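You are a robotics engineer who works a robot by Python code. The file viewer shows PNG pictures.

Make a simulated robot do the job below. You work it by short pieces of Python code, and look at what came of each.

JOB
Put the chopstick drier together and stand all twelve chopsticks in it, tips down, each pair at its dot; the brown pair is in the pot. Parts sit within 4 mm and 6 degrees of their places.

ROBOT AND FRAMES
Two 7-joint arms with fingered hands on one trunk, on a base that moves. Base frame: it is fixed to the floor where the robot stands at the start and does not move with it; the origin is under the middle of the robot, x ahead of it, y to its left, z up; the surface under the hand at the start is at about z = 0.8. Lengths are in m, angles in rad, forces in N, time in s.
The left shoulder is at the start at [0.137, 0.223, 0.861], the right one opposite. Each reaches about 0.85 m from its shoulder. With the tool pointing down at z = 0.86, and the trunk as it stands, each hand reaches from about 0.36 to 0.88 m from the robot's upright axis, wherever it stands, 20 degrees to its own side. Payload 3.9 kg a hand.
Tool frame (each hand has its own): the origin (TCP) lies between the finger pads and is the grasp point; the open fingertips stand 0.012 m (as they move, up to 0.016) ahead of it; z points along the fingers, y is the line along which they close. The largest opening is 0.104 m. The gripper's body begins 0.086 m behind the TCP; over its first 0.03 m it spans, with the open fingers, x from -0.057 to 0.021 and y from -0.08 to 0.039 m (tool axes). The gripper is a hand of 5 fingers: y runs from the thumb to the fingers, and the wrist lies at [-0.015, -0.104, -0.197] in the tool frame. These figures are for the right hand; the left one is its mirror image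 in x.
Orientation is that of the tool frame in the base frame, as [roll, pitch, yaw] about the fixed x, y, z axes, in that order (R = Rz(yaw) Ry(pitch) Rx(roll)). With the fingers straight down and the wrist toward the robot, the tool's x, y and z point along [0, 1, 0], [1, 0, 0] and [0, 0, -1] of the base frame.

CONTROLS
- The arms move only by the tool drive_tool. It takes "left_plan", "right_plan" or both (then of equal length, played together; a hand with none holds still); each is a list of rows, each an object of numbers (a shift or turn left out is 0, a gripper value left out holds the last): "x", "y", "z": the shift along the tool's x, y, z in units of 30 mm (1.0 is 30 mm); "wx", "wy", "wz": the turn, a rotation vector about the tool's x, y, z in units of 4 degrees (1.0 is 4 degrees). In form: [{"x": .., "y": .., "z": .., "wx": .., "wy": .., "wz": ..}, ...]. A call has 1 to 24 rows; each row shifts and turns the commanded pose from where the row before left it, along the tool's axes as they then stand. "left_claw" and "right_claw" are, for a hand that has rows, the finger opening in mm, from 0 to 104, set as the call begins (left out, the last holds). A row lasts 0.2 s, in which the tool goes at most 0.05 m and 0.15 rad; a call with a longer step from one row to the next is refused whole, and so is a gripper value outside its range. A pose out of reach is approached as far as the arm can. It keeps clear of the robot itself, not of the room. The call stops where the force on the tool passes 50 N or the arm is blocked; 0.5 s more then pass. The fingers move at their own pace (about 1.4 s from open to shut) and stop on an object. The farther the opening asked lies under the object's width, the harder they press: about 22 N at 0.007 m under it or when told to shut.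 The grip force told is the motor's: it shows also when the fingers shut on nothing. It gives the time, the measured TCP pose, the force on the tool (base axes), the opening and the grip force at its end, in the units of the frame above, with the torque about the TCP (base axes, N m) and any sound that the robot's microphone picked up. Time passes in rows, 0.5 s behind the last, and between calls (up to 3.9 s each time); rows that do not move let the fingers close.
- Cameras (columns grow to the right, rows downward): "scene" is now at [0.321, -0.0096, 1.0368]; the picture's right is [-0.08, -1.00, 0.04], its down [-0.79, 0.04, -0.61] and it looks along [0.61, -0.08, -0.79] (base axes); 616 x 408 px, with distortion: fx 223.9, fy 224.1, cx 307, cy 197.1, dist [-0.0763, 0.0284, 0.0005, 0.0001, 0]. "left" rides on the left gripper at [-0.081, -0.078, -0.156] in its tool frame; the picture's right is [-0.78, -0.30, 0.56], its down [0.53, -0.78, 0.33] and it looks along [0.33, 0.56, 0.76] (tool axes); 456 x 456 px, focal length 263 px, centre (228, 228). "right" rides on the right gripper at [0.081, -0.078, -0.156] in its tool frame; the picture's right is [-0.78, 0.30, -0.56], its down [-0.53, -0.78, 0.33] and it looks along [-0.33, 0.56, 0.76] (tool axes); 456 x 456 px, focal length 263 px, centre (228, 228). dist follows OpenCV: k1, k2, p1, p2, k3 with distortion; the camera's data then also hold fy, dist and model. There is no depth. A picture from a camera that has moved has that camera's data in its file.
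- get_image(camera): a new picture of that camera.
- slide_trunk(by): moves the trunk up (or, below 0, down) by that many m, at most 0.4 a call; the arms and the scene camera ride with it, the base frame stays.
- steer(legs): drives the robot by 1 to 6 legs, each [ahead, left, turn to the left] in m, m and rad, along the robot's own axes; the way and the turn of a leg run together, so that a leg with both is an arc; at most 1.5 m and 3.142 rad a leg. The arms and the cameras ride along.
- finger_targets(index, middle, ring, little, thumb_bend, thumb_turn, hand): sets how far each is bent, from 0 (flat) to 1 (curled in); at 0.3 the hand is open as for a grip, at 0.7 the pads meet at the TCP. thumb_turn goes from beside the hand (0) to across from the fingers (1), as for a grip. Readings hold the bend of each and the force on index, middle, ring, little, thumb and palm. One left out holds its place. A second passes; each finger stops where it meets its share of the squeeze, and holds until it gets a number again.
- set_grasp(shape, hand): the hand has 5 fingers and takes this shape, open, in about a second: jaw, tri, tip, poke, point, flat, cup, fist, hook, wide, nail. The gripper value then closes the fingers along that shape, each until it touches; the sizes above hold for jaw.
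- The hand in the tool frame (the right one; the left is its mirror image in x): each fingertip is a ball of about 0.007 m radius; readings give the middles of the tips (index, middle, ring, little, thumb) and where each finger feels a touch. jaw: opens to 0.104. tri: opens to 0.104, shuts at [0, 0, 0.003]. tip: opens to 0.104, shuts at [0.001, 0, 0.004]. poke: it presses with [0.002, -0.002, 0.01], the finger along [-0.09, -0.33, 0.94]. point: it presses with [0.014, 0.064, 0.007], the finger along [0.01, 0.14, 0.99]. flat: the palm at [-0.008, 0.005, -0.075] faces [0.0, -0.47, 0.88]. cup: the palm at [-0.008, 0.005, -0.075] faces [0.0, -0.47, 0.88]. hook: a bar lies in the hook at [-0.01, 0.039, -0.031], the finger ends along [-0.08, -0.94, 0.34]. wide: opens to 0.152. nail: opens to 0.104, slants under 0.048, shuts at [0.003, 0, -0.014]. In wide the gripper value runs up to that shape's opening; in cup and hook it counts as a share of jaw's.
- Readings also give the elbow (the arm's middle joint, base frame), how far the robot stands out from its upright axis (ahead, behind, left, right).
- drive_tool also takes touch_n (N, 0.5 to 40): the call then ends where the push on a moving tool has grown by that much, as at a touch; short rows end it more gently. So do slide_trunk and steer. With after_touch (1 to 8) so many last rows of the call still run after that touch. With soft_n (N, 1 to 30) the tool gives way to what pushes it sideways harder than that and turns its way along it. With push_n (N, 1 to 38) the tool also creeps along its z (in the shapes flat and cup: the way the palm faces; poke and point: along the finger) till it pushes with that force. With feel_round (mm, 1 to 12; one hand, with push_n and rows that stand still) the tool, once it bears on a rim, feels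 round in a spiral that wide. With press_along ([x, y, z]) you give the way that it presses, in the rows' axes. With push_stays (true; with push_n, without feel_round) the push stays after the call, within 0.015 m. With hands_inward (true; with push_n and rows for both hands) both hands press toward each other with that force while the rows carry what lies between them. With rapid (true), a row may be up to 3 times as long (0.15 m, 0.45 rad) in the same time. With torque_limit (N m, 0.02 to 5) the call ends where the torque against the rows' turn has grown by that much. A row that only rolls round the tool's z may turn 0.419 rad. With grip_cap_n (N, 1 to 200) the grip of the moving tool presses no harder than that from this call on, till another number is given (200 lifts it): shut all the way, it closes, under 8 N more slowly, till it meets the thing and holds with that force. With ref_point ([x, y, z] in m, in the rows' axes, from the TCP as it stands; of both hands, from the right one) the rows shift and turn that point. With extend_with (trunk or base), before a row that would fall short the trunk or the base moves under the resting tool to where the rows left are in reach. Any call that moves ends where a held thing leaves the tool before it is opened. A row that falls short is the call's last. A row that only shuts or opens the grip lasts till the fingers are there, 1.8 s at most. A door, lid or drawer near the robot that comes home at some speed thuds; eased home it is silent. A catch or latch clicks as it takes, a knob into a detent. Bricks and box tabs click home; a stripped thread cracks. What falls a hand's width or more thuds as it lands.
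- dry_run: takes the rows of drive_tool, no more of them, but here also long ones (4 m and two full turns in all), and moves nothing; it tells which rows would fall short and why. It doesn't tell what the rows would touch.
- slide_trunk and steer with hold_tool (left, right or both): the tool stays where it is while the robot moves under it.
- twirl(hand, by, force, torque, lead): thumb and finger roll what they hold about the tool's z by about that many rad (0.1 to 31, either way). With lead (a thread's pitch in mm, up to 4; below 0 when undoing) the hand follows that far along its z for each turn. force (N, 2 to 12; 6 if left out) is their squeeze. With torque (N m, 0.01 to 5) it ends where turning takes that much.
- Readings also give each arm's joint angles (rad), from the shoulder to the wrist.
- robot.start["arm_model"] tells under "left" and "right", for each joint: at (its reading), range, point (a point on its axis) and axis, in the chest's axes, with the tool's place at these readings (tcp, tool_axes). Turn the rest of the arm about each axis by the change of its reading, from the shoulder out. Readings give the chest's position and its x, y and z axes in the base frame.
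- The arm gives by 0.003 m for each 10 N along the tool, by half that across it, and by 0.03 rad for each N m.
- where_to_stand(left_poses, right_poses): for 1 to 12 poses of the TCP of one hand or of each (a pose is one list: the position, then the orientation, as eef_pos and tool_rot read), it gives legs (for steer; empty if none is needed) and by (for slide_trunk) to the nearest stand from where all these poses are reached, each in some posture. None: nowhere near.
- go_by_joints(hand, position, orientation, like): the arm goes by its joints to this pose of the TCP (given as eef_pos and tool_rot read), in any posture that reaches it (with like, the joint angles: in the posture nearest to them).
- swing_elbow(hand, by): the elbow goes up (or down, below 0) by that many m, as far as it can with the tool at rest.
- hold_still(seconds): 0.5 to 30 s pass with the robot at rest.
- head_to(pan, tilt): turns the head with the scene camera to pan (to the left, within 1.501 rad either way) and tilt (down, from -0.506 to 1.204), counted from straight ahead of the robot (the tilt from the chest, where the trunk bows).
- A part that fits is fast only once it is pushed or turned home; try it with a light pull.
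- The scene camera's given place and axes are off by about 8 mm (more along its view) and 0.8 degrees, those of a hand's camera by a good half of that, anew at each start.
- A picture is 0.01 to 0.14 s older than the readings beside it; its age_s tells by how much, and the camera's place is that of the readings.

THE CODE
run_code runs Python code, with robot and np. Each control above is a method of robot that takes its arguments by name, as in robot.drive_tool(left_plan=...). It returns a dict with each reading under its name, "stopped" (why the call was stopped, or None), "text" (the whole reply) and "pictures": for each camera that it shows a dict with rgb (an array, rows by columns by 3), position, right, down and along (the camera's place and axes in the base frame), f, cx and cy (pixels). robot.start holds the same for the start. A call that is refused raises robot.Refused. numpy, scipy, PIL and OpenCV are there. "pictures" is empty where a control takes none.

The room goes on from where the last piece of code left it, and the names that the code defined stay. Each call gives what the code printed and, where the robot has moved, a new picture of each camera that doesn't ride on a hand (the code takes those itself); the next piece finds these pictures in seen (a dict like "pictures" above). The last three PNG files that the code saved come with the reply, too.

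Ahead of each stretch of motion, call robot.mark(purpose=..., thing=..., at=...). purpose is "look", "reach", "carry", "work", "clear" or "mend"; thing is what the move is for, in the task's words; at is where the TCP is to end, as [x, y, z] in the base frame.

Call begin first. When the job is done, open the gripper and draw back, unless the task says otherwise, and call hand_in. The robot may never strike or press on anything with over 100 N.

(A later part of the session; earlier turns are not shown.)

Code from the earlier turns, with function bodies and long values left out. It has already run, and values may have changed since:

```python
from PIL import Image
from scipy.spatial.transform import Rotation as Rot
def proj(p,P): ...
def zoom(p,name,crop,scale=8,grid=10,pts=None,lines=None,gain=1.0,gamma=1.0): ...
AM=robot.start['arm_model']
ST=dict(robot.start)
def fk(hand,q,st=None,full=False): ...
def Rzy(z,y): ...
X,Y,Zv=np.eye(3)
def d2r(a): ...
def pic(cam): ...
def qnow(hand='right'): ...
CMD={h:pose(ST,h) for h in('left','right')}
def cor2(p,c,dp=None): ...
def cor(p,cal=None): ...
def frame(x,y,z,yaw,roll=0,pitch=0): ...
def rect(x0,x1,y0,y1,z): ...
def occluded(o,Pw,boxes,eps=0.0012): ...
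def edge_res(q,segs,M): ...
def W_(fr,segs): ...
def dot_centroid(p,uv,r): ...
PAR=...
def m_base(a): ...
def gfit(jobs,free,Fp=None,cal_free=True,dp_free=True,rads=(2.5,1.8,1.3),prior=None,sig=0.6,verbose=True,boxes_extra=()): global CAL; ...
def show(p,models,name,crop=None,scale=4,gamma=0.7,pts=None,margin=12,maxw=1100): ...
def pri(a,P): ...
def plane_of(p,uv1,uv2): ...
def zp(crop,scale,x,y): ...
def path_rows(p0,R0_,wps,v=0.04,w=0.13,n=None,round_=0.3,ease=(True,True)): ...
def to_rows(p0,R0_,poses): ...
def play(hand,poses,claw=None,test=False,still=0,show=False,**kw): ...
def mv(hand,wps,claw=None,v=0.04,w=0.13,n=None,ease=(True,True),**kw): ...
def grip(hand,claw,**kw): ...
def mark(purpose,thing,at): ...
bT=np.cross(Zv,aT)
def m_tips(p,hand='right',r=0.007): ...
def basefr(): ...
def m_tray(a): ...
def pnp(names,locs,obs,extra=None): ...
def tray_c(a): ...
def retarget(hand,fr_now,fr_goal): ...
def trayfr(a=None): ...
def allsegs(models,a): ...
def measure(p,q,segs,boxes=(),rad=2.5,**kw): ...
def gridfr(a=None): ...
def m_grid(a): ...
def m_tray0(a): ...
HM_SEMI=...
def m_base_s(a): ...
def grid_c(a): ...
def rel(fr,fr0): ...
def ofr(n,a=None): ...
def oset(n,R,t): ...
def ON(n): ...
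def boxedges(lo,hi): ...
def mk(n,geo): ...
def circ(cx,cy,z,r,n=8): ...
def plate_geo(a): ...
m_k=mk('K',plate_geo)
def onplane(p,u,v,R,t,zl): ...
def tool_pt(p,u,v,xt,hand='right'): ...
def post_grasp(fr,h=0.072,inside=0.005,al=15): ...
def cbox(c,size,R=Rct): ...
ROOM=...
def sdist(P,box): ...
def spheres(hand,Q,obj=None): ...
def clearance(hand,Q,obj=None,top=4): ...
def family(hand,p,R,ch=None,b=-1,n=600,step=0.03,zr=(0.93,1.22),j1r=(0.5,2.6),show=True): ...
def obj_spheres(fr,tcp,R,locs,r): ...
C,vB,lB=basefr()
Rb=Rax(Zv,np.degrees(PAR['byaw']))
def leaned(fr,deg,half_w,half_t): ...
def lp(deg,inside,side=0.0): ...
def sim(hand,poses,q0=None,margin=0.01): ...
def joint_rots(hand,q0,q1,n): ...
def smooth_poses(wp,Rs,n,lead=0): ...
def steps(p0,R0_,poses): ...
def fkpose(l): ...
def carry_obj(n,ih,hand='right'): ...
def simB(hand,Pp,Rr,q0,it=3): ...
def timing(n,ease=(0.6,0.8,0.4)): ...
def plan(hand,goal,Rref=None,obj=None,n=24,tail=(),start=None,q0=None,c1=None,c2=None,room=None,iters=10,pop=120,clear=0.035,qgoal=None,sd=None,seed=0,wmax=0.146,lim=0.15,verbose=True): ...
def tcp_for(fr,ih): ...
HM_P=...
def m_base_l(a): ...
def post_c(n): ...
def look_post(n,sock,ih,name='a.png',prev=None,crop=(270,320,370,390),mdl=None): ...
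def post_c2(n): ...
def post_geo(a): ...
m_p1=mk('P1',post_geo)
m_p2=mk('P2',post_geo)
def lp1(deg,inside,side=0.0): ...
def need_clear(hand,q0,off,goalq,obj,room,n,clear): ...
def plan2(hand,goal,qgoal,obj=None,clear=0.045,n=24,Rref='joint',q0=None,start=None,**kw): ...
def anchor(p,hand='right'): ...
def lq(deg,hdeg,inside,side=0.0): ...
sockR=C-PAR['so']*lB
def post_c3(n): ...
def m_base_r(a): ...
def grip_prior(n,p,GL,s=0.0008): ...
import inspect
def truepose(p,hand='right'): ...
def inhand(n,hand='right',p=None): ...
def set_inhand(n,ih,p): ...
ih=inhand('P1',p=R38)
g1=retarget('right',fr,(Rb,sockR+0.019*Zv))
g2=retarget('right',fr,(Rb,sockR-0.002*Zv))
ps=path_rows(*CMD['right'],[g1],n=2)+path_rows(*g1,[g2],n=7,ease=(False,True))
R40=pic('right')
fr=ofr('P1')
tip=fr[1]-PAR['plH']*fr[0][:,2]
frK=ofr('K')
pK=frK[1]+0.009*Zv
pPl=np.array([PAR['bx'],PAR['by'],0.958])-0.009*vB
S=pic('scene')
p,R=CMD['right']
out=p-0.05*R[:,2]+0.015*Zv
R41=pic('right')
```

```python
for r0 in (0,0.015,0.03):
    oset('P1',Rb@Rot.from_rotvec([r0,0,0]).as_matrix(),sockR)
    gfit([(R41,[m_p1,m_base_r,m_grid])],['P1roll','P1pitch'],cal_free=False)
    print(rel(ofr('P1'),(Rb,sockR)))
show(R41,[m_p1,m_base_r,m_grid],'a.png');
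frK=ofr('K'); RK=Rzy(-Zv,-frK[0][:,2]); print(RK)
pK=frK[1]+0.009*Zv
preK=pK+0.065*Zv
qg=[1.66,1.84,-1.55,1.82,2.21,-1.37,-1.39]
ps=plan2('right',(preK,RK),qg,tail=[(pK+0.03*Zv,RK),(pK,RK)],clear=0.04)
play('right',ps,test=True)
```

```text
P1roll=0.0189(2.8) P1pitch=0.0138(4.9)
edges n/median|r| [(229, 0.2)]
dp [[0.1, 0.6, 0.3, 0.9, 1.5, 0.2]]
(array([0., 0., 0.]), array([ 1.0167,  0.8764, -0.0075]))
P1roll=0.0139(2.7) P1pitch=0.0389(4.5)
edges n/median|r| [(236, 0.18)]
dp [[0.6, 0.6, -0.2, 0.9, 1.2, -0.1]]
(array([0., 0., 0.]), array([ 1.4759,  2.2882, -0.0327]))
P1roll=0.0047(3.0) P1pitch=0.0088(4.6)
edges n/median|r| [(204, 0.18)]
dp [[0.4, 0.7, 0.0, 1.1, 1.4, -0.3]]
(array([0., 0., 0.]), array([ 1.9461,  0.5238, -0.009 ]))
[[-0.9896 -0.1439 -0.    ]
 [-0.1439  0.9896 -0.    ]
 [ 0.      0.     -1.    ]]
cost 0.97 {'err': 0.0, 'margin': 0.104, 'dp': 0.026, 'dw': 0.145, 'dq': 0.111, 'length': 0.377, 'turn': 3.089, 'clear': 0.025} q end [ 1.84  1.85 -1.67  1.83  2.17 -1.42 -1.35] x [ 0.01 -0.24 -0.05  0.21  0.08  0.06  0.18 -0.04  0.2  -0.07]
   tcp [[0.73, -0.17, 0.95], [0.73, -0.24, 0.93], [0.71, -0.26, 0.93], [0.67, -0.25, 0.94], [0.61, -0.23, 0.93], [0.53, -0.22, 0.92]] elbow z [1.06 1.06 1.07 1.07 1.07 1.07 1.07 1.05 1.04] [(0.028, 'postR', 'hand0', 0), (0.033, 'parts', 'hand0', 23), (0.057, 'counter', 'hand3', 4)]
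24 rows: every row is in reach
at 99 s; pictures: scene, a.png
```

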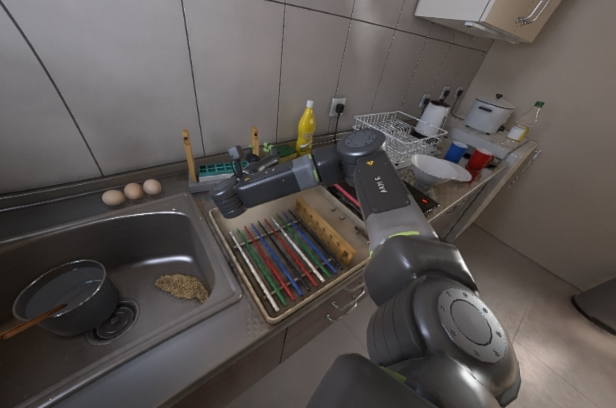

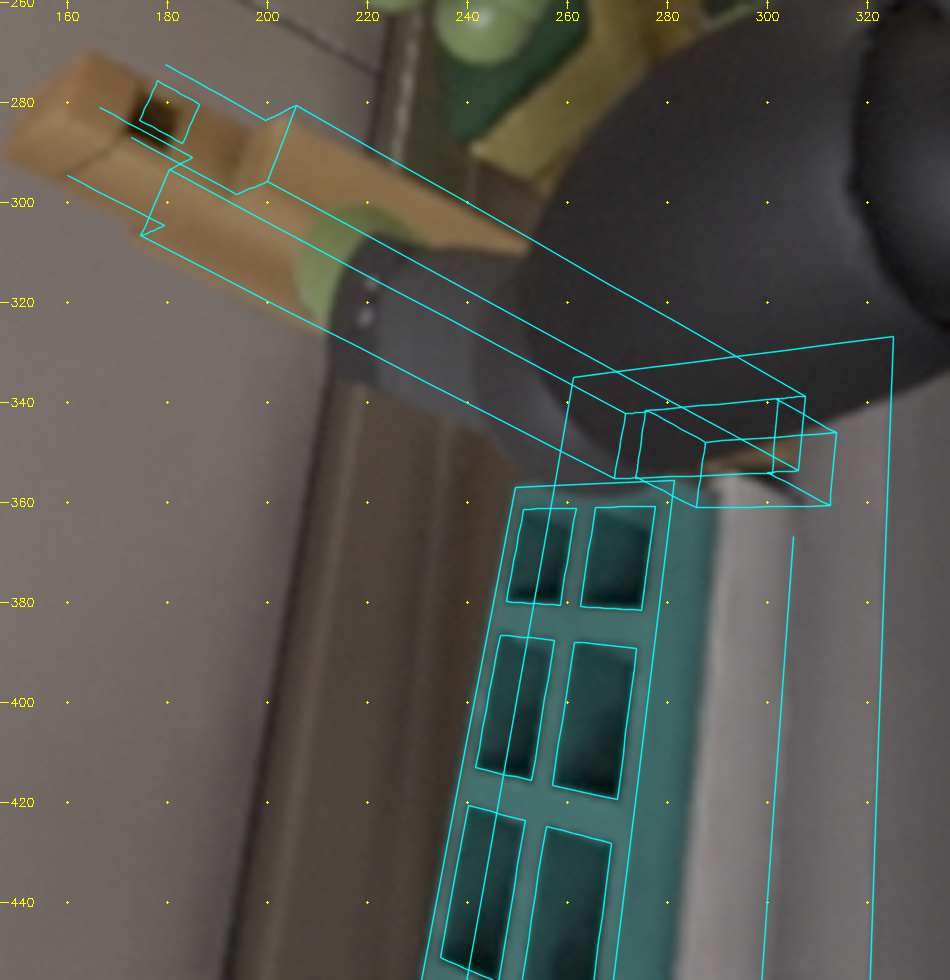

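```python
oset('P1',Rb,sockR)
show(R41,[m_p1,m_base_r,m_grid],'a.png',(140,255,270,345),8);
def locs(a):
    w,t,H=a['pW']/2,a['pT']/2,a['pH']
    return W_(ofr('P1',a),[(-w,-t,H),(w,t,H),(-a['puW']/2,0,H+a['phz'])])
print(proj(cor(R41),locs(PAR)))
zoom(cor(R41),'b.png',(140,255,270,345),8,grid=10,gamma=0.7);
```

```text
[[204.8345 284.6087]
 [173.4446 310.5577]
 [179.1662 286.6486]]
at 99 s; pictures: a.png, b.png
```

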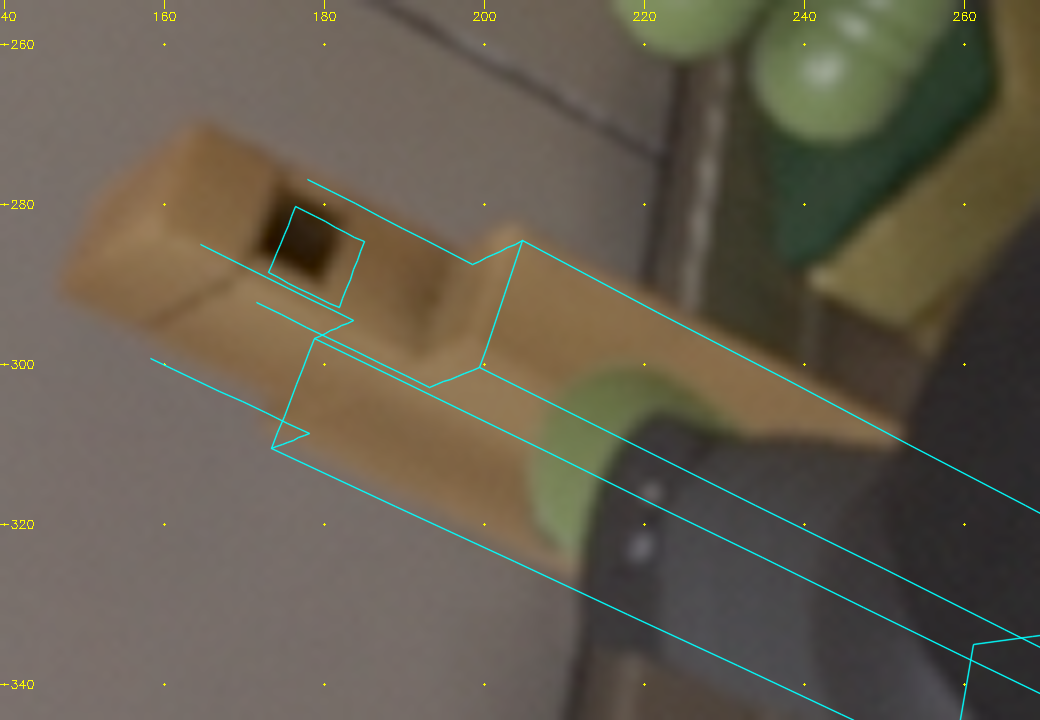

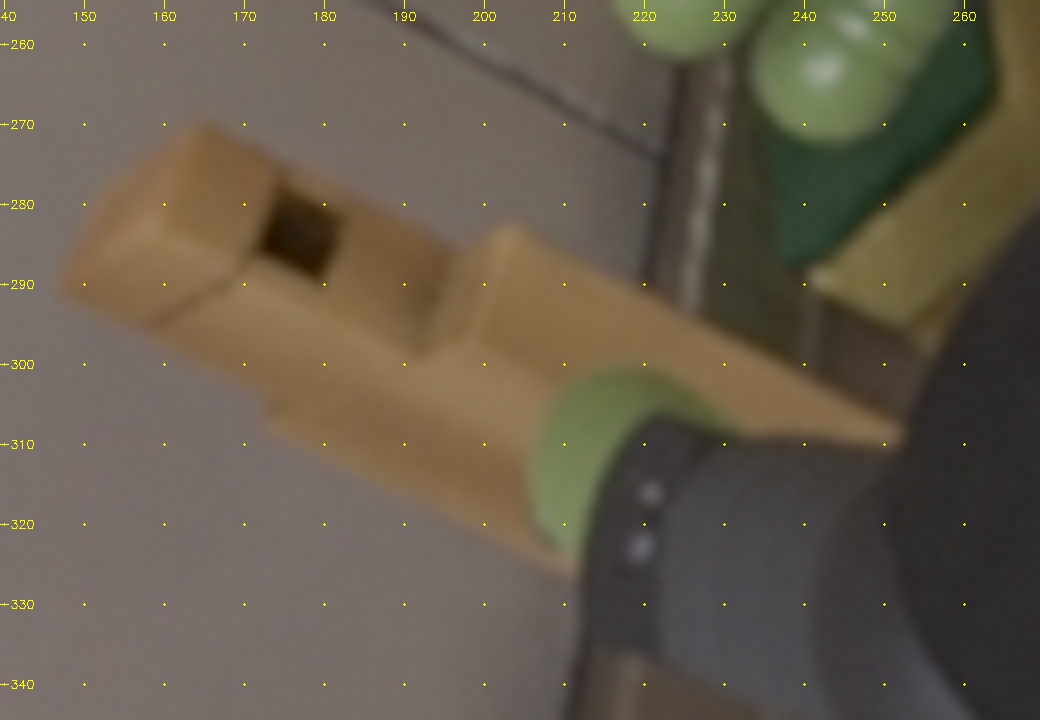

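```python
oset('P1',Rb@Rot.from_rotvec([0.012,0,0]).as_matrix(),sockR-0.0007*lB)
best=None
for seed,c1 in enumerate([[-0.05,-0.12,0.0],[-0.03,-0.15,0.03],[-0.08,-0.1,-0.02]]):
    ps_=plan2('right',(preK,RK),qg,tail=[(pK+0.03*Zv,RK),(pK,RK)],clear=0.045,c1=np.array(c1),seed=seed,iters=14,lim=0.1)
    if best is None or plan.last[0]<best[0]: best=(plan.last[0],ps_)
ps=best[1]; play('right',ps,test=True)
```

```text
cost 0.76 {'err': 0.0, 'margin': 0.078, 'dp': 0.03, 'dw': 0.144, 'dq': 0.124, 'length': 0.311, 'turn': 3.095, 'clear': 0.029} q end [ 1.66  1.84 -1.54  1.83  2.21 -1.38 -1.38] x [-0.05 -0.12 -0.04  0.23  0.15  0.07  0.21 -0.06  0.16 -0.01]
   tcp [[0.73, -0.16, 0.95], [0.71, -0.19, 0.94], [0.69, -0.19, 0.94], [0.66, -0.18, 0.94], [0.61, -0.17, 0.94], [0.53, -0.2, 0.92]] elbow z [1.07 1.07 1.07 1.07 1.07 1.07 1.06 1.05 1.05] [(0.032, 'postR', 'hand0', 0), (0.033, 'parts', 'hand0', 23), (0.061, 'counter', 'hand3', 3)]
cost 0.77 {'err': 0.0, 'margin': 0.076, 'dp': 0.03, 'dw': 0.145, 'dq': 0.122, 'length': 0.303, 'turn': 3.078, 'clear': 0.029} q end [ 1.66  1.84 -1.54  1.83  2.21 -1.38 -1.38] x [-0.04 -0.11 -0.02  0.25  0.13  0.07  0.21 -0.08  0.08  0.05]
   tcp [[0.73, -0.16, 0.95], [0.71, -0.19, 0.95], [0.69, -0.19, 0.95], [0.67, -0.18, 0.95], [0.62, -0.18, 0.94], [0.53, -0.21, 0.92]] elbow z [1.07 1.07 1.07 1.07 1.07 1.07 1.06 1.05 1.05] [(0.031, 'postR', 'hand0', 0), (0.033, 'parts', 'hand0', 23), (0.068, 'counter', 'hand3', 3)]
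cost 0.76 {'err': 0.0, 'margin': 0.077, 'dp': 0.033, 'dw': 0.146, 'dq': 0.129, 'length': 0.306, 'turn': 3.092, 'clear': 0.029} q end [ 1.66  1.84 -1.54  1.83  2.21 -1.38 -1.38] x [-0.05 -0.12 -0.02  0.29  0.11  0.06  0.21 -0.06  0.16  0.03]
   tcp [[0.73, -0.16, 0.95], [0.71, -0.2, 0.94], [0.7, -0.2, 0.94], [0.68, -0.2, 0.94], [0.63, -0.2, 0.94], [0.54, -0.21, 0.92]] elbow z [1.07 1.07 1.07 1.07 1.07 1.07 1.06 1.05 1.06] [(0.032, 'postR', 'hand0', 0), (0.033, 'parts', 'hand0', 23), (0.065, 'counter', 'hand3', 3)]
24 rows: every row is in reach
at 99 s; pictures: scene
```

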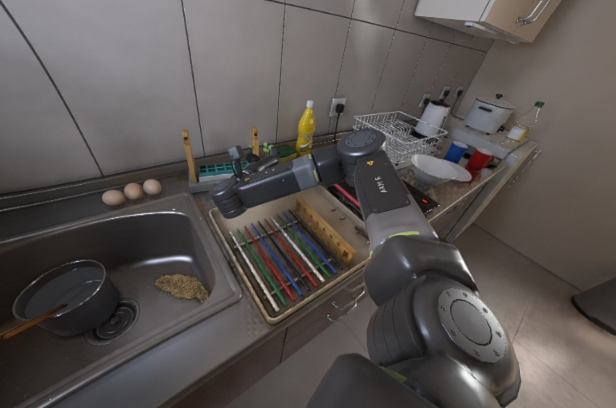

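```python
mark('reach','top plate',pK)
play('right',ps,claw=32)
R42=pic('right'); R42['masks']=[HM_SEMI]; S42=pic('scene')
Image.fromarray(R42['rgb']).resize((912,912),Image.BICUBIC).save('a.png')
show(R42,[m_k],'b.png');
```

```text
t 104.2 stopped None pos [ 0.4664 -0.2396  0.9063] err [-0.0019 -0.0014 -0.0004] rot err [ 0.001 -0.003  0.005] F [-0.1, 0.1, 0.5] T [0.0, -0.02, -0.01] open 0.033 grip 0.0
   q [1.744, 1.834, -1.386, 1.812, 2.234, -1.557, -1.26] elbow [0.2121, -0.4409, 1.0531] ff [0.0, 0.0, 0.0, 0.1, 0.0, 0.0]
   >> right joints allow a turn about the tool's z of: [2.793, -0.873]
at 104 s; pictures: scene, a.png, b.png
```

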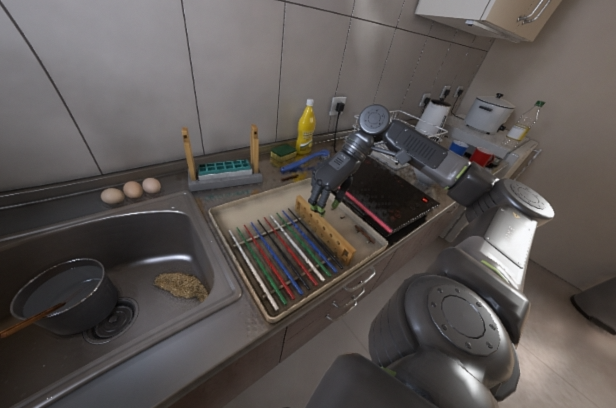

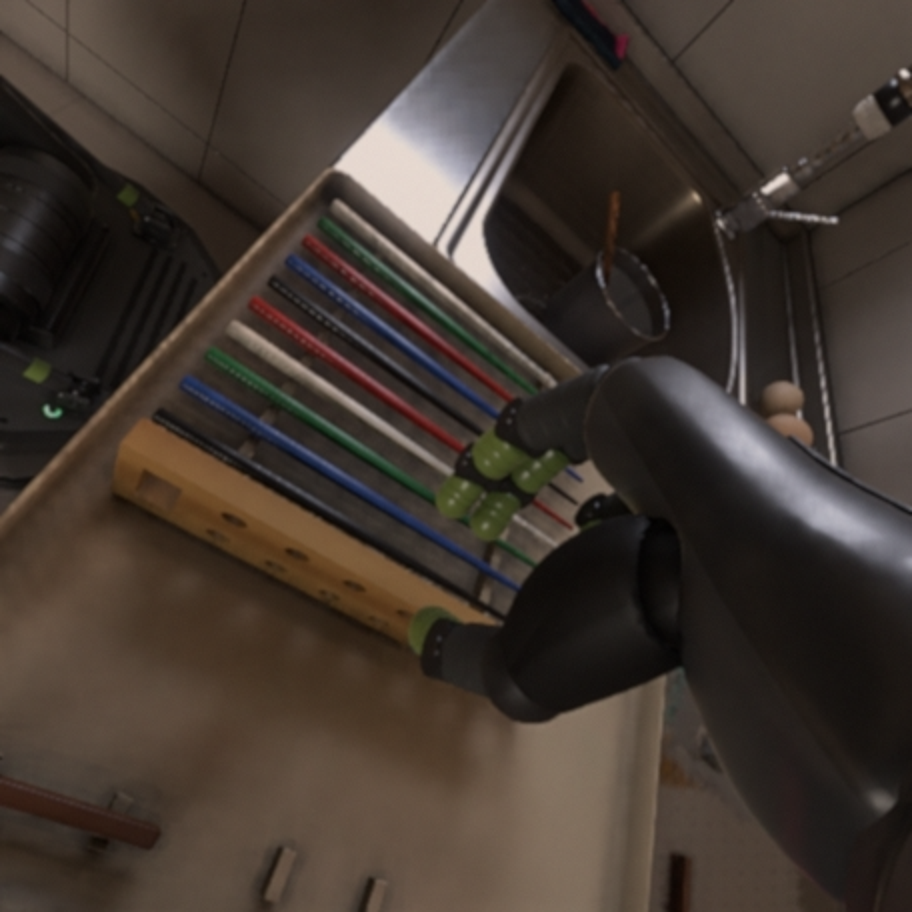

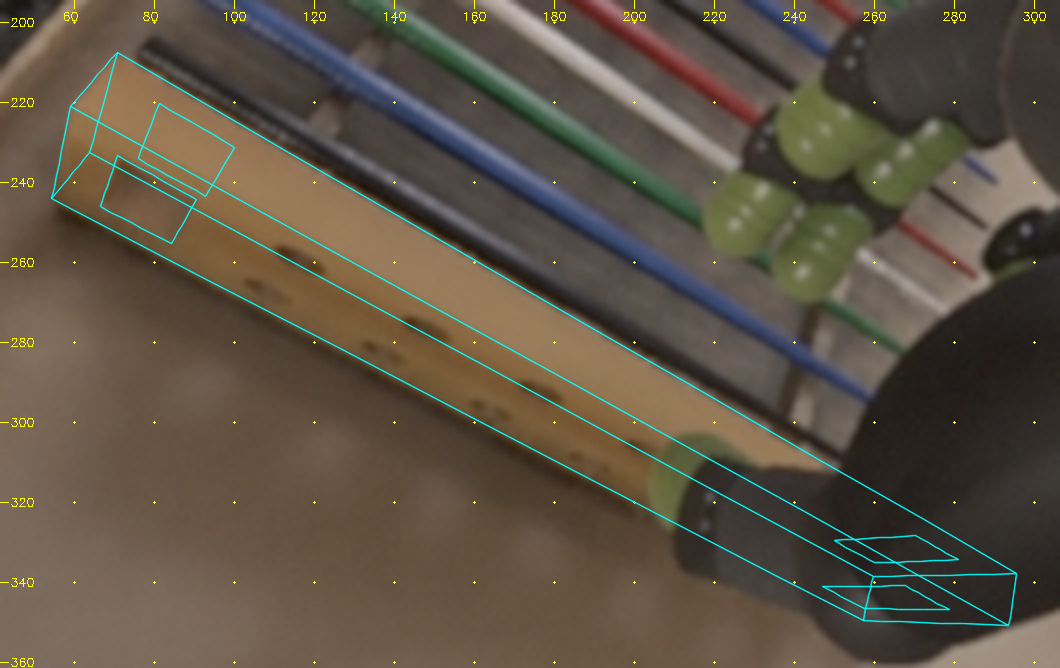

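```python
gfit([(R42,[m_k])],['Kx','Ky','Kyaw'],cal_free=False,prior=lambda a,P:[(a['Kx']-0.4683)/0.001,(a['Ky']+0.2382)/0.001])
print(truepose(R42),CMD['right'])
gfit([(S42,[m_base,m_grid,m_k])],[],cal_free=False)
show(S42,[m_base,m_p1,m_p2],'a.png',(170,115,280,200),10);
zoom(cor(S42),'b.png',(170,115,280,200),10,grid=0);
zoom(cor(R42),'c.png',(0,370,110,440),10,grid=10,gamma=0.7);
```

```text
Kx=0.4685(0.7) Ky=-0.2382(0.8) Kyaw=-0.0006(2.7)
edges n/median|r| [(78, 0.18)]
dp [[-0.2, 0.0, -1.3, 1.8, 0.4, 0.1]]
(array([ 0.467 , -0.2395,  0.9062]), array([[-0.9893, -0.1457,  0.0048],
       [-0.1457,  0.9893,  0.0036],
       [-0.0053,  0.0028, -1.    ]])) (array([ 0.4683, -0.2382,  0.9067]), array([[-0.9896, -0.1439, -0.    ],
       [-0.1439,  0.9896,  0.    ],
       [ 0.    ,  0.    , -1.    ]]))

edges n/median|r| [(242, 0.24)]
dp [[-0.1, -0.4, 0.2, -1.1, 0.4, 0.2]]
at 104 s; pictures: a.png, b.png, c.png
```

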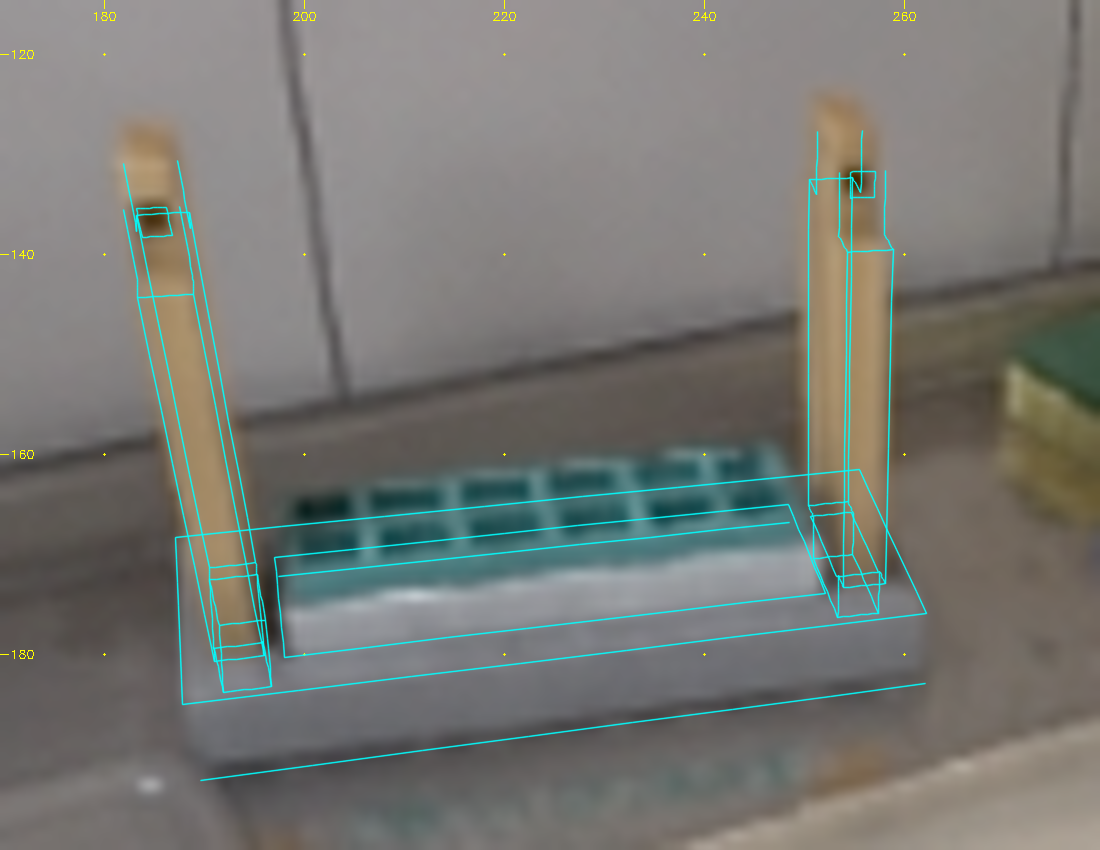

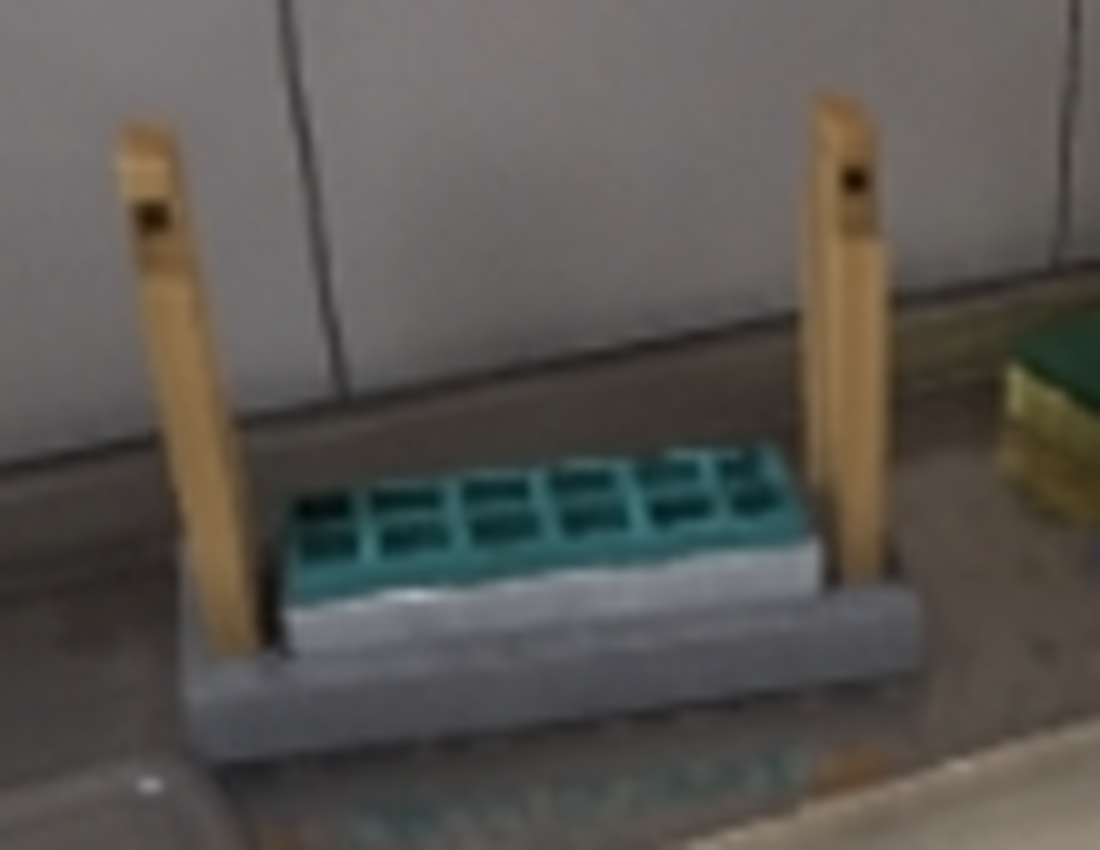

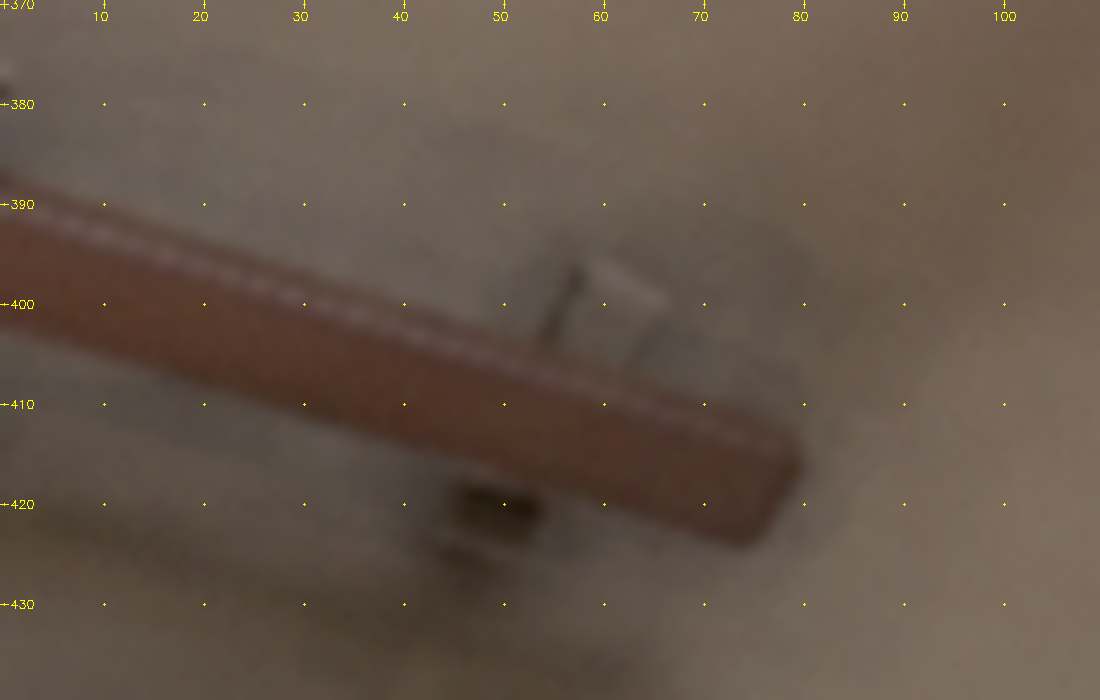

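```python
anchor(R42)
frK=ofr('K'); RK=Rzy(-Zv,-frK[0][:,2]); pK=frK[1]+0.009*Zv+0.0005*RK[:,1]
d=mv('right',[(pK+0.035*Zv,RK),(pK,RK)],v=0.018,touch_n=4)
R43=pic('right'); R43['masks']=[HM_SEMI]
if not d['stopped']:
    grip('right',0)
    R44=pic('right'); R44['masks']=[HM_P]
    print(ST['right_touch_points'] if 'right_touch_points' in ST else [k for k in ST if 'touch' in k])
    show(R44,[m_k],'b.png');
show(R43,[m_k],'a.png');
```

```text
t 107.3 stopped None pos [ 0.468  -0.2383  0.8431] err [-0.0004 -0.0005  0.0014] rot err [-0.002  0.008 -0.   ] F [-0.6, 0.2, 0.0] T [0.0, -0.03, 0.02] open 0.033 grip 0.2
   q [1.662, 1.84, -1.529, 1.822, 2.217, -1.382, -1.379] elbow [0.2117, -0.4388, 1.0553] ff [0.0, 0.1, 0.0, 0.0, 0.0, 0.1]
   >> right joints allow a turn about the tool's z of: [2.967, -2.094]
t 109.6 stopped None pos [ 0.4696 -0.2378  0.8424] err [ 0.0012 -0.      0.0007] rot err [0.001 0.005 0.002] F [-0.3, -0.4, 1.5] T [0.02, -0.01, 0.06] open 0.005 grip 21.8
   q [1.66, 1.836, -1.529, 1.822, 2.215, -1.381, -1.377] elbow [0.2138, -0.4414, 1.0506] ff [12.0, 10.5, 0.0, 0.1, 22.7, 0.0]
   >> right joints allow a turn about the tool's z of: [2.967, -2.094]
   tips [[0.0103, 0.007, 0.0039], [-0.013, 0.0074, 0.0035], [-0.0255, -0.007, -0.0633], [-0.036, -0.008, -0.0688], [0.0, -0.0139, 0.0016]]
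['right_touch']
at 110 s; pictures: scene, b.png, a.png
```

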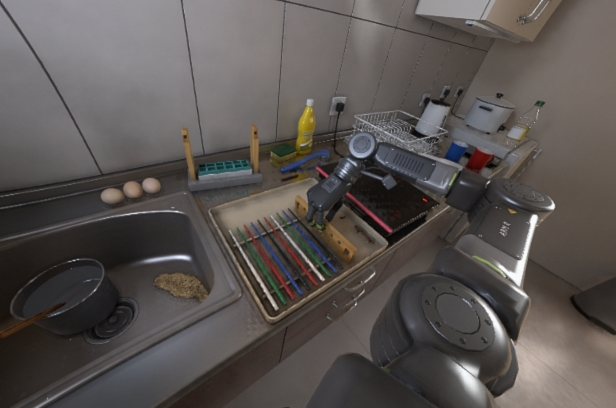

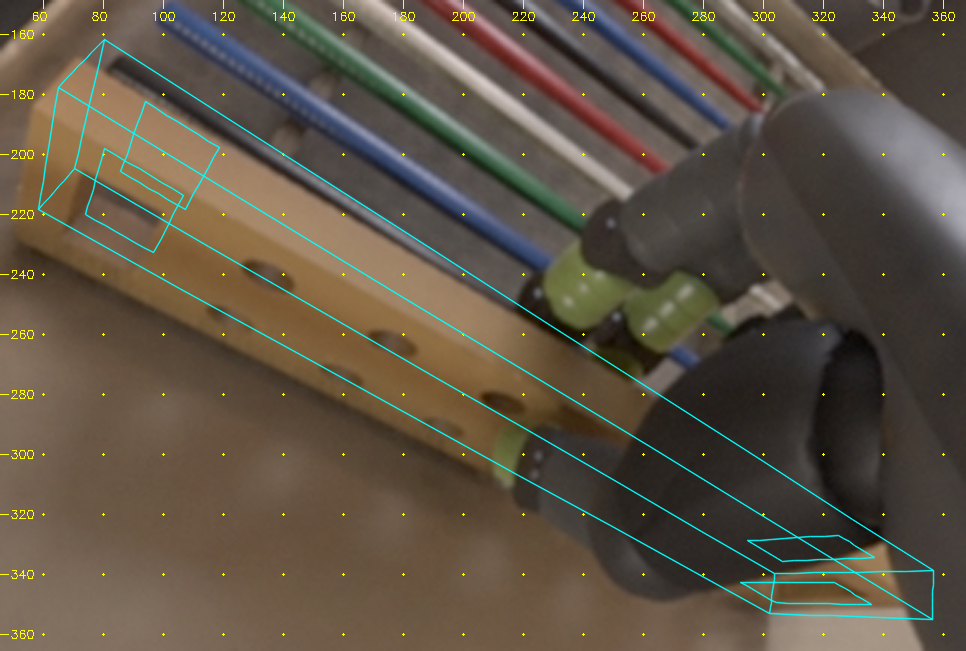

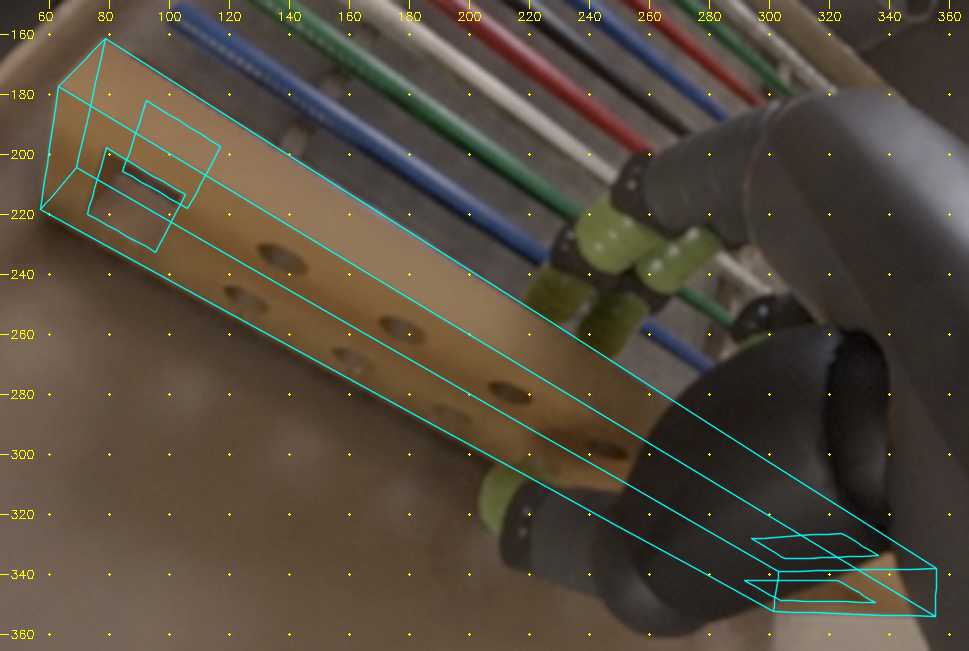

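```python
zoom(cor(R44),'a.png',(40,150,200,280),7,grid=10,gamma=0.7);
zoom(cor(R44),'b.png',(260,300,370,380),9,grid=10,gamma=0.7);
print(m_k(PAR)[0].shape); print(ST['right_touch'])
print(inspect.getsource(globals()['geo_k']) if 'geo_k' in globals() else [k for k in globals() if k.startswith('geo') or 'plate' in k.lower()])
```

```text
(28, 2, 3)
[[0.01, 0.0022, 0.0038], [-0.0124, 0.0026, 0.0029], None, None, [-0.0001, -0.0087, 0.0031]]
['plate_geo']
at 110 s; pictures: a.png, b.png
```

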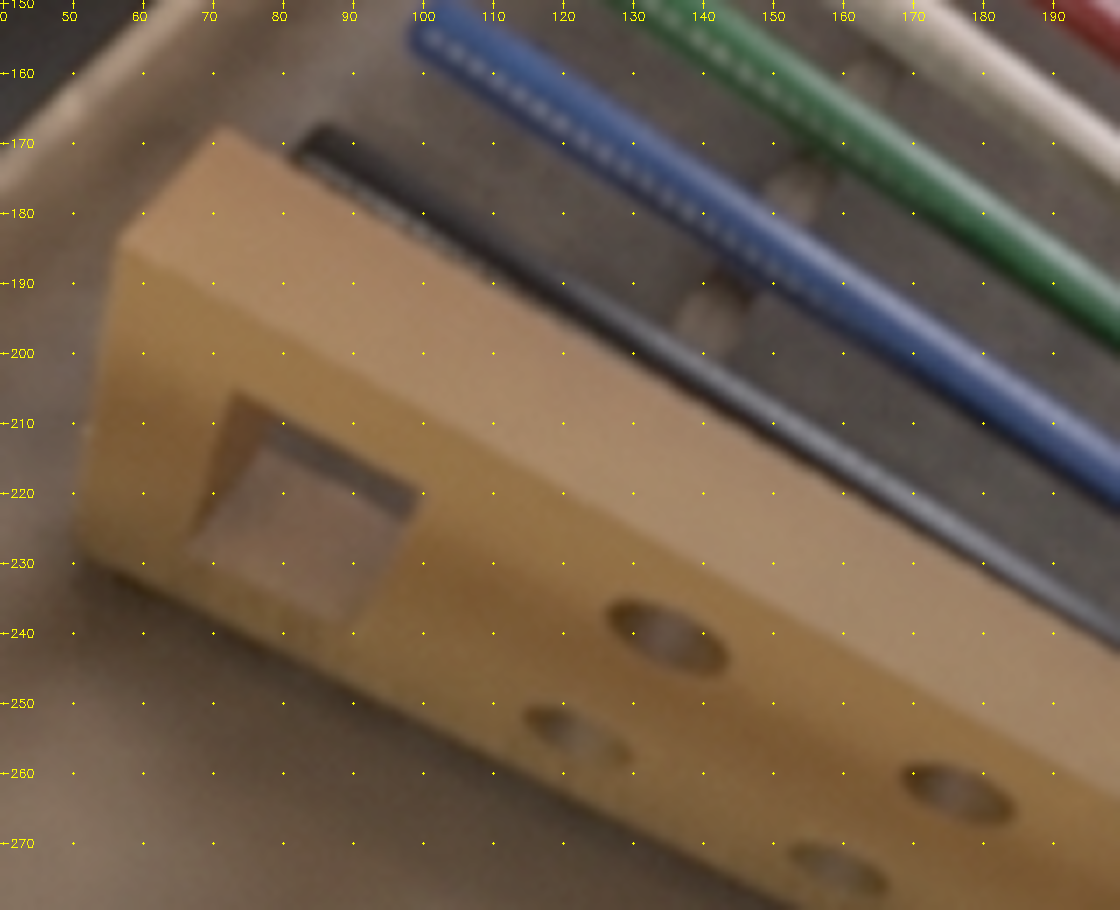

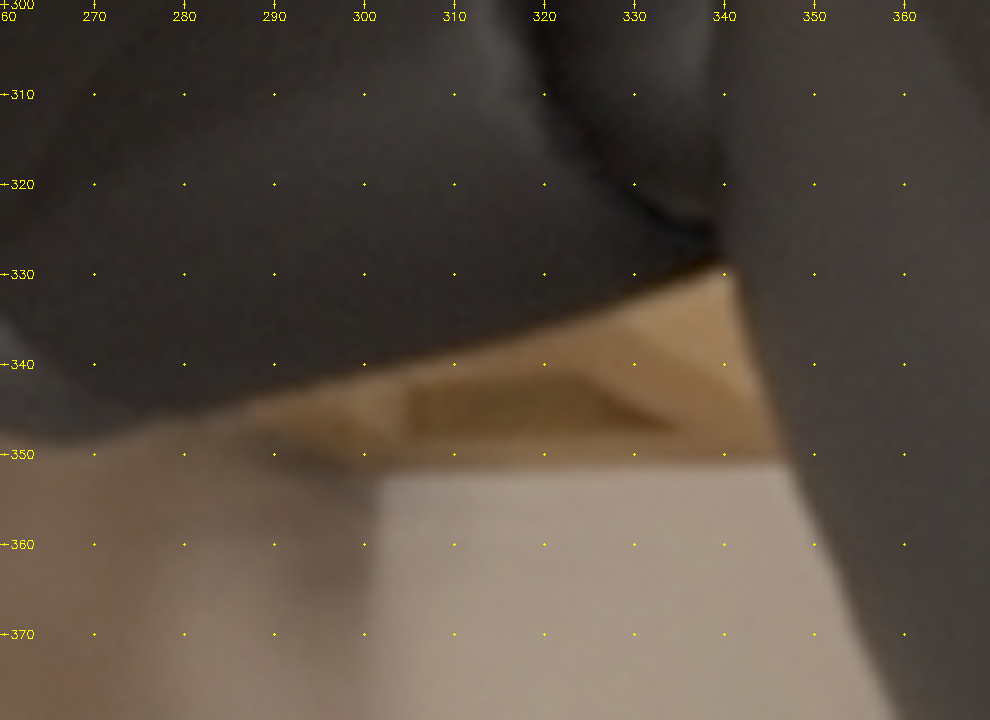

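```python
def k_c(a):
    W,L,T=a['kW']/2,a['kL']/2,a['kT']/2; mw,mt,mo=a['kmW']/2,a['kmT']/2,a['kmo']
    return W_(ofr('K',a),[(-W,-L,-T),(-W,-L,T),(W,-L,T),(-mw,-mo-mt,T),(-mw,-mo+mt,T),(mw,-mo-mt,T),(mw,-mo+mt,T),(-mw,mo+mt,T),(W,L,T),(-W,L,T),(mw,mo+mt,T)])
PAR['kr']=0.0055; PAR['kR']=0.028
def m_kh(a):
    fr=ofr('K',a); s=[]; th=np.linspace(0,2*np.pi,9); r=a['kr']/np.cos(np.pi/8)**0.66
    for i in range(6):
        for j in(-1,1):
            c=np.array([j*a['kR']/2,(i-2.5)*a['kP'],a['kT']/2]); P=c+np.stack([r*np.cos(th),r*np.sin(th),0*th],1)
            s+=[(P[k],P[k+1]) for k in range(8)]
    return W_(fr,s),[]
Kfr0=ofr('K')
gfit([(R43,[m_k])],[],cal_free=False)
uv=[(71,167.5),(56.5,184),(50,227.5),(73.5,205.5),(99.5,219),(66.5,228),(90,239),(335,347.3),(300,352)]
pnp(ON('K'),k_c,[(i,(R44,u,v)) for i,(u,v) in enumerate(uv)])
gfit([(R44,[m_k])],ON('K'),cal_free=False,dp_free=False)
print(rel(ofr('K'),Kfr0)); ihK=inhand('K',p=R44); print(ihK)
show(R44,[m_k,m_kh],'a.png');
```

```text
edges n/median|r| [(110, 0.16)]
dp [[0.1, 0.0, -0.5, 2.6, -0.4, -0.3]]
{'Kx': 0.4675, 'Ky': -0.2405, 'Kz': 0.8311, 'Kyaw': 0.0306, 'Kroll': -0.0398, 'Kpitch': -0.0108} res [ 0.6  0.4 -0.1  0.2  0.  -0.7 -0.8 -0.9  0.5  0.5 -0.1 -0.3 -0.1  0.8 -0.6 -0.3  0.8  0.3]
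Kx=0.4679(0.1) Ky=-0.2410(0.1) Kz=0.8327(0.4) Kyaw=0.0352(1.5) Kroll=-0.0435(2.7) Kpitch=-0.0050(3.7)
edges n/median|r| [(134, 0.17)]
(array([-0.    , -0.001 ,  0.0027]), array([-2.0416, -2.5112, -0.0308]))
(array([[-0.0062, -0.9994, -0.0327],
       [-0.0449,  0.0329, -0.9984],
       [ 0.999 , -0.0047, -0.0451]]), array([ 0.0001, -0.003 ,  0.0098]))
at 110 s; pictures: a.png
```

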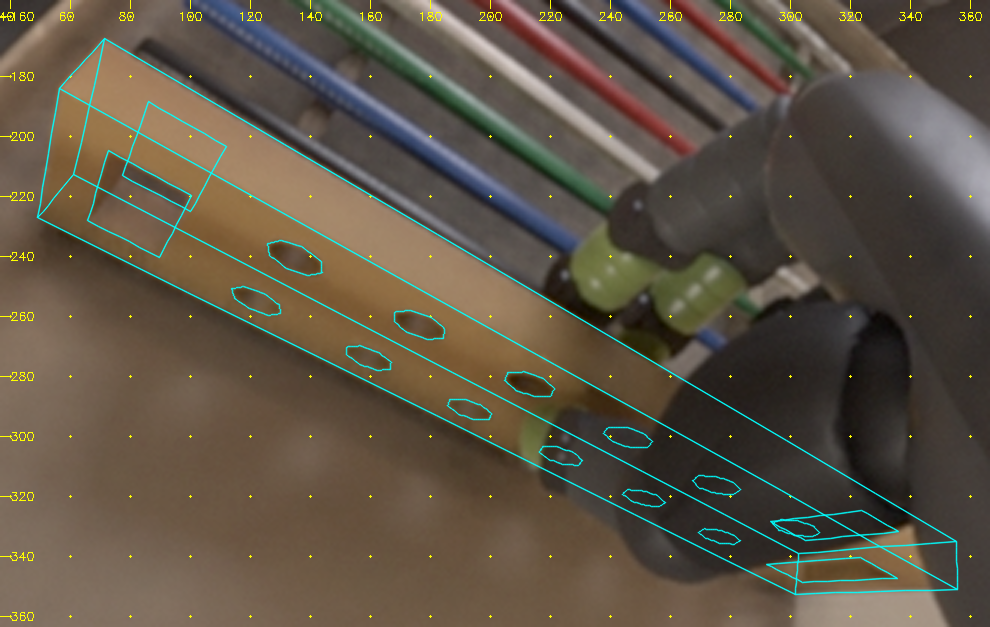

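```python
anchor(R44)
Cc=np.array([PAR['bx'],PAR['by'],PAR['bz']]); Kseat=Cc+(PAR['pH']+PAR['kT']/2)*Zv
objK=[list(ihK[1]+ihK[0]@np.array([0,y,0]))+[0.029] for y in np.linspace(-0.1,0.1,6)]
room_parts=ROOM.pop('parts')
hov=tcp_for((Rb,Kseat+0.056*Zv),ihK)
p0,R0=CMD['right']
lift=[(p0+dz*Zv,R0) for dz in(0.005,0.017,0.035)]
Q,_=sim('right',[(p-(p0-fk('right',qnow('right'))[0]),R) for p,R in lift])
ps=plan2('right',hov,[1.74,0.99,-1.51,1.61,0.71,-1.27,-1.89],objK,clear=0.04,n=21,q0=Q[-1],start=lift[-1],c1=np.array([0,0,0.1]),c2=np.array([-0.08,0,0.05]),tail=[(hov[0]-0.03*Zv,hov[1]),(hov[0]-0.056*Zv,hov[1])],iters=14)
play('right',lift+ps,test=True)
for p,R in (lift+ps)[::2]:
    Ro=R@ihK[0]; c=p+R@ihK[1]; print(c.round(3),(c+0.116*Ro[:,1]).round(3),(c-0.116*Ro[:,1]).round(3))
```

```text
cost 0.66 {'err': 0.0, 'margin': 0.271, 'dp': 0.032, 'dw': 0.134, 'dq': 0.097, 'length': 0.42, 'turn': 1.926, 'clear': 0.001} q end [ 1.74  0.98 -1.5   1.56  0.77 -1.24 -1.92] x [ 0.18  0.11  0.07 -0.09 -0.04  0.07  0.05  0.   -0.08  0.27]
   tcp [[0.48, -0.23, 0.88], [0.58, -0.18, 0.93], [0.65, -0.14, 0.98], [0.7, -0.11, 1.02], [0.76, -0.08, 1.03], [0.8, -0.06, 1.01]] elbow z [1.05 1.05 1.06 1.07 1.08 1.08 1.07 1.06] [(0.001, 'postL', 'obj5', 20), (0.001, 'postR', 'obj0', 20), (0.017, 'counter', 'obj0', 0)]
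24 rows: every row is in reach
[ 0.468 -0.241  0.838] [ 0.582 -0.22   0.838] [ 0.354 -0.262  0.838]
[ 0.468 -0.241  0.868] [ 0.582 -0.22   0.868] [ 0.354 -0.262  0.868]
[ 0.512 -0.218  0.886] [ 0.622 -0.182  0.897] [ 0.402 -0.253  0.876]
[ 0.56  -0.192  0.912] [ 0.661 -0.138  0.933] [ 0.459 -0.245  0.892]
[ 0.602 -0.169  0.94 ] [ 0.691 -0.1    0.965] [ 0.513 -0.239  0.914]
[ 0.639 -0.15   0.967] [ 0.715 -0.066  0.994] [ 0.563 -0.233  0.94 ]
[ 0.671 -0.132  0.991] [ 0.734 -0.038  1.017] [ 0.609 -0.226  0.966]
[ 0.701 -0.117  1.012] [ 0.751 -0.014  1.034] [ 0.651 -0.219  0.99 ]
[ 0.728 -0.102  1.026] [0.766 0.006 1.044] [ 0.69  -0.211  1.009]
[ 0.754 -0.089  1.033] [0.781 0.023 1.045] [ 0.726 -0.201  1.021]
[ 0.779 -0.076  1.03 ] [0.798 0.039 1.036] [ 0.761 -0.19   1.024]
[ 0.804 -0.064  1.018] [0.815 0.052 1.019] [ 0.793 -0.179  1.017]
at 110 s; pictures: scene
```

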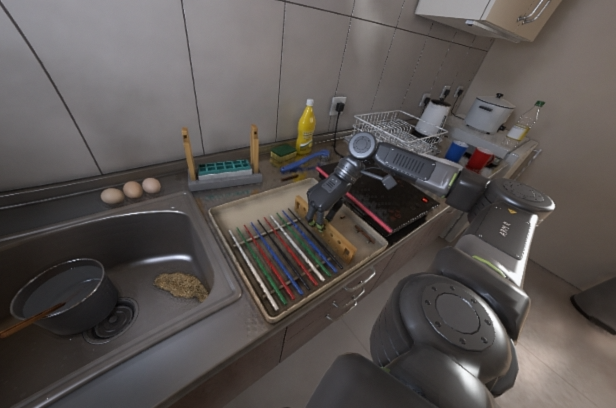

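```python
hov=tcp_for((Rb,Kseat+0.062*Zv),ihK)
ps=plan2('right',hov,[1.74,0.99,-1.51,1.61,0.71,-1.27,-1.89],objK,clear=0.04,n=21,q0=Q[-1],start=lift[-1],c1=np.array([0.12,0.07,0.1]),c2=np.array([-0.09,-0.04,0.05]),tail=[(hov[0]-0.03*Zv,hov[1]),(hov[0]-0.062*Zv,hov[1])],iters=8,sd=[0.02]*6+[0.1]*3+[0.1])
t=play('right',lift+ps,test=True)
if 'every row' in t:
    mark('carry','top plate',tcp_for((Rb,Kseat),ihK)[0])
    play('right',lift+ps)
    R45=pic('right'); R45['masks']=[HM_P]; S45=pic('scene')
    set_inhand('K',ihK,R45)
    show(R45,[m_k,m_kh,m_p1,m_p2],'a.png',(0,100,456,456),2);
    zoom(cor(S45),'b.png',(160,80,300,200),8,grid=0);
    print(ST['right_fingertips'])
```

```text
cost 0.66 {'err': 0.0, 'margin': 0.228, 'dp': 0.028, 'dw': 0.119, 'dq': 0.087, 'length': 0.424, 'turn': 1.927, 'clear': 0.007} q end [ 1.74  0.98 -1.5   1.56  0.77 -1.24 -1.92] x [ 0.16  0.09  0.06 -0.08 -0.05  0.08  0.04  0.02 -0.08  0.12]
   tcp [[0.48, -0.23, 0.88], [0.57, -0.18, 0.93], [0.64, -0.15, 0.99], [0.7, -0.11, 1.03], [0.76, -0.08, 1.04], [0.8, -0.06, 1.02]] elbow z [1.05 1.05 1.06 1.08 1.09 1.09 1.08 1.06] [(0.007, 'postL', 'obj5', 20), (0.007, 'postR', 'obj0', 20), (0.017, 'counter', 'obj0', 0)]
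24 rows: every row is in reach
t 114.8 stopped None pos [ 0.801  -0.0594  1.018 ] err [0.0016 0.0006 0.0004] rot err [-0.003  0.003 -0.003] F [-0.6, -0.5, -0.3] T [-0.01, 0.02, 0.01] open 0.0047 grip 23.0
   q [1.883, 0.96, -1.506, 1.531, 0.869, -1.321, -2.004] elbow [0.4295, -0.2684, 1.0765] ff [12.4, 7.4, 0.0, 0.0, 19.0, 0.0]
   >> right joints allow a turn about the tool's z of: [3.665, -2.094]
[[0.0044, 0.0096, 0.0045], [-0.01, 0.006, 0.0036], [-0.0246, -0.004, -0.0657], [-0.0373, -0.0058, -0.0704], [0.0035, -0.0125, 0.0022]]
at 115 s; pictures: scene, a.png, b.png
```

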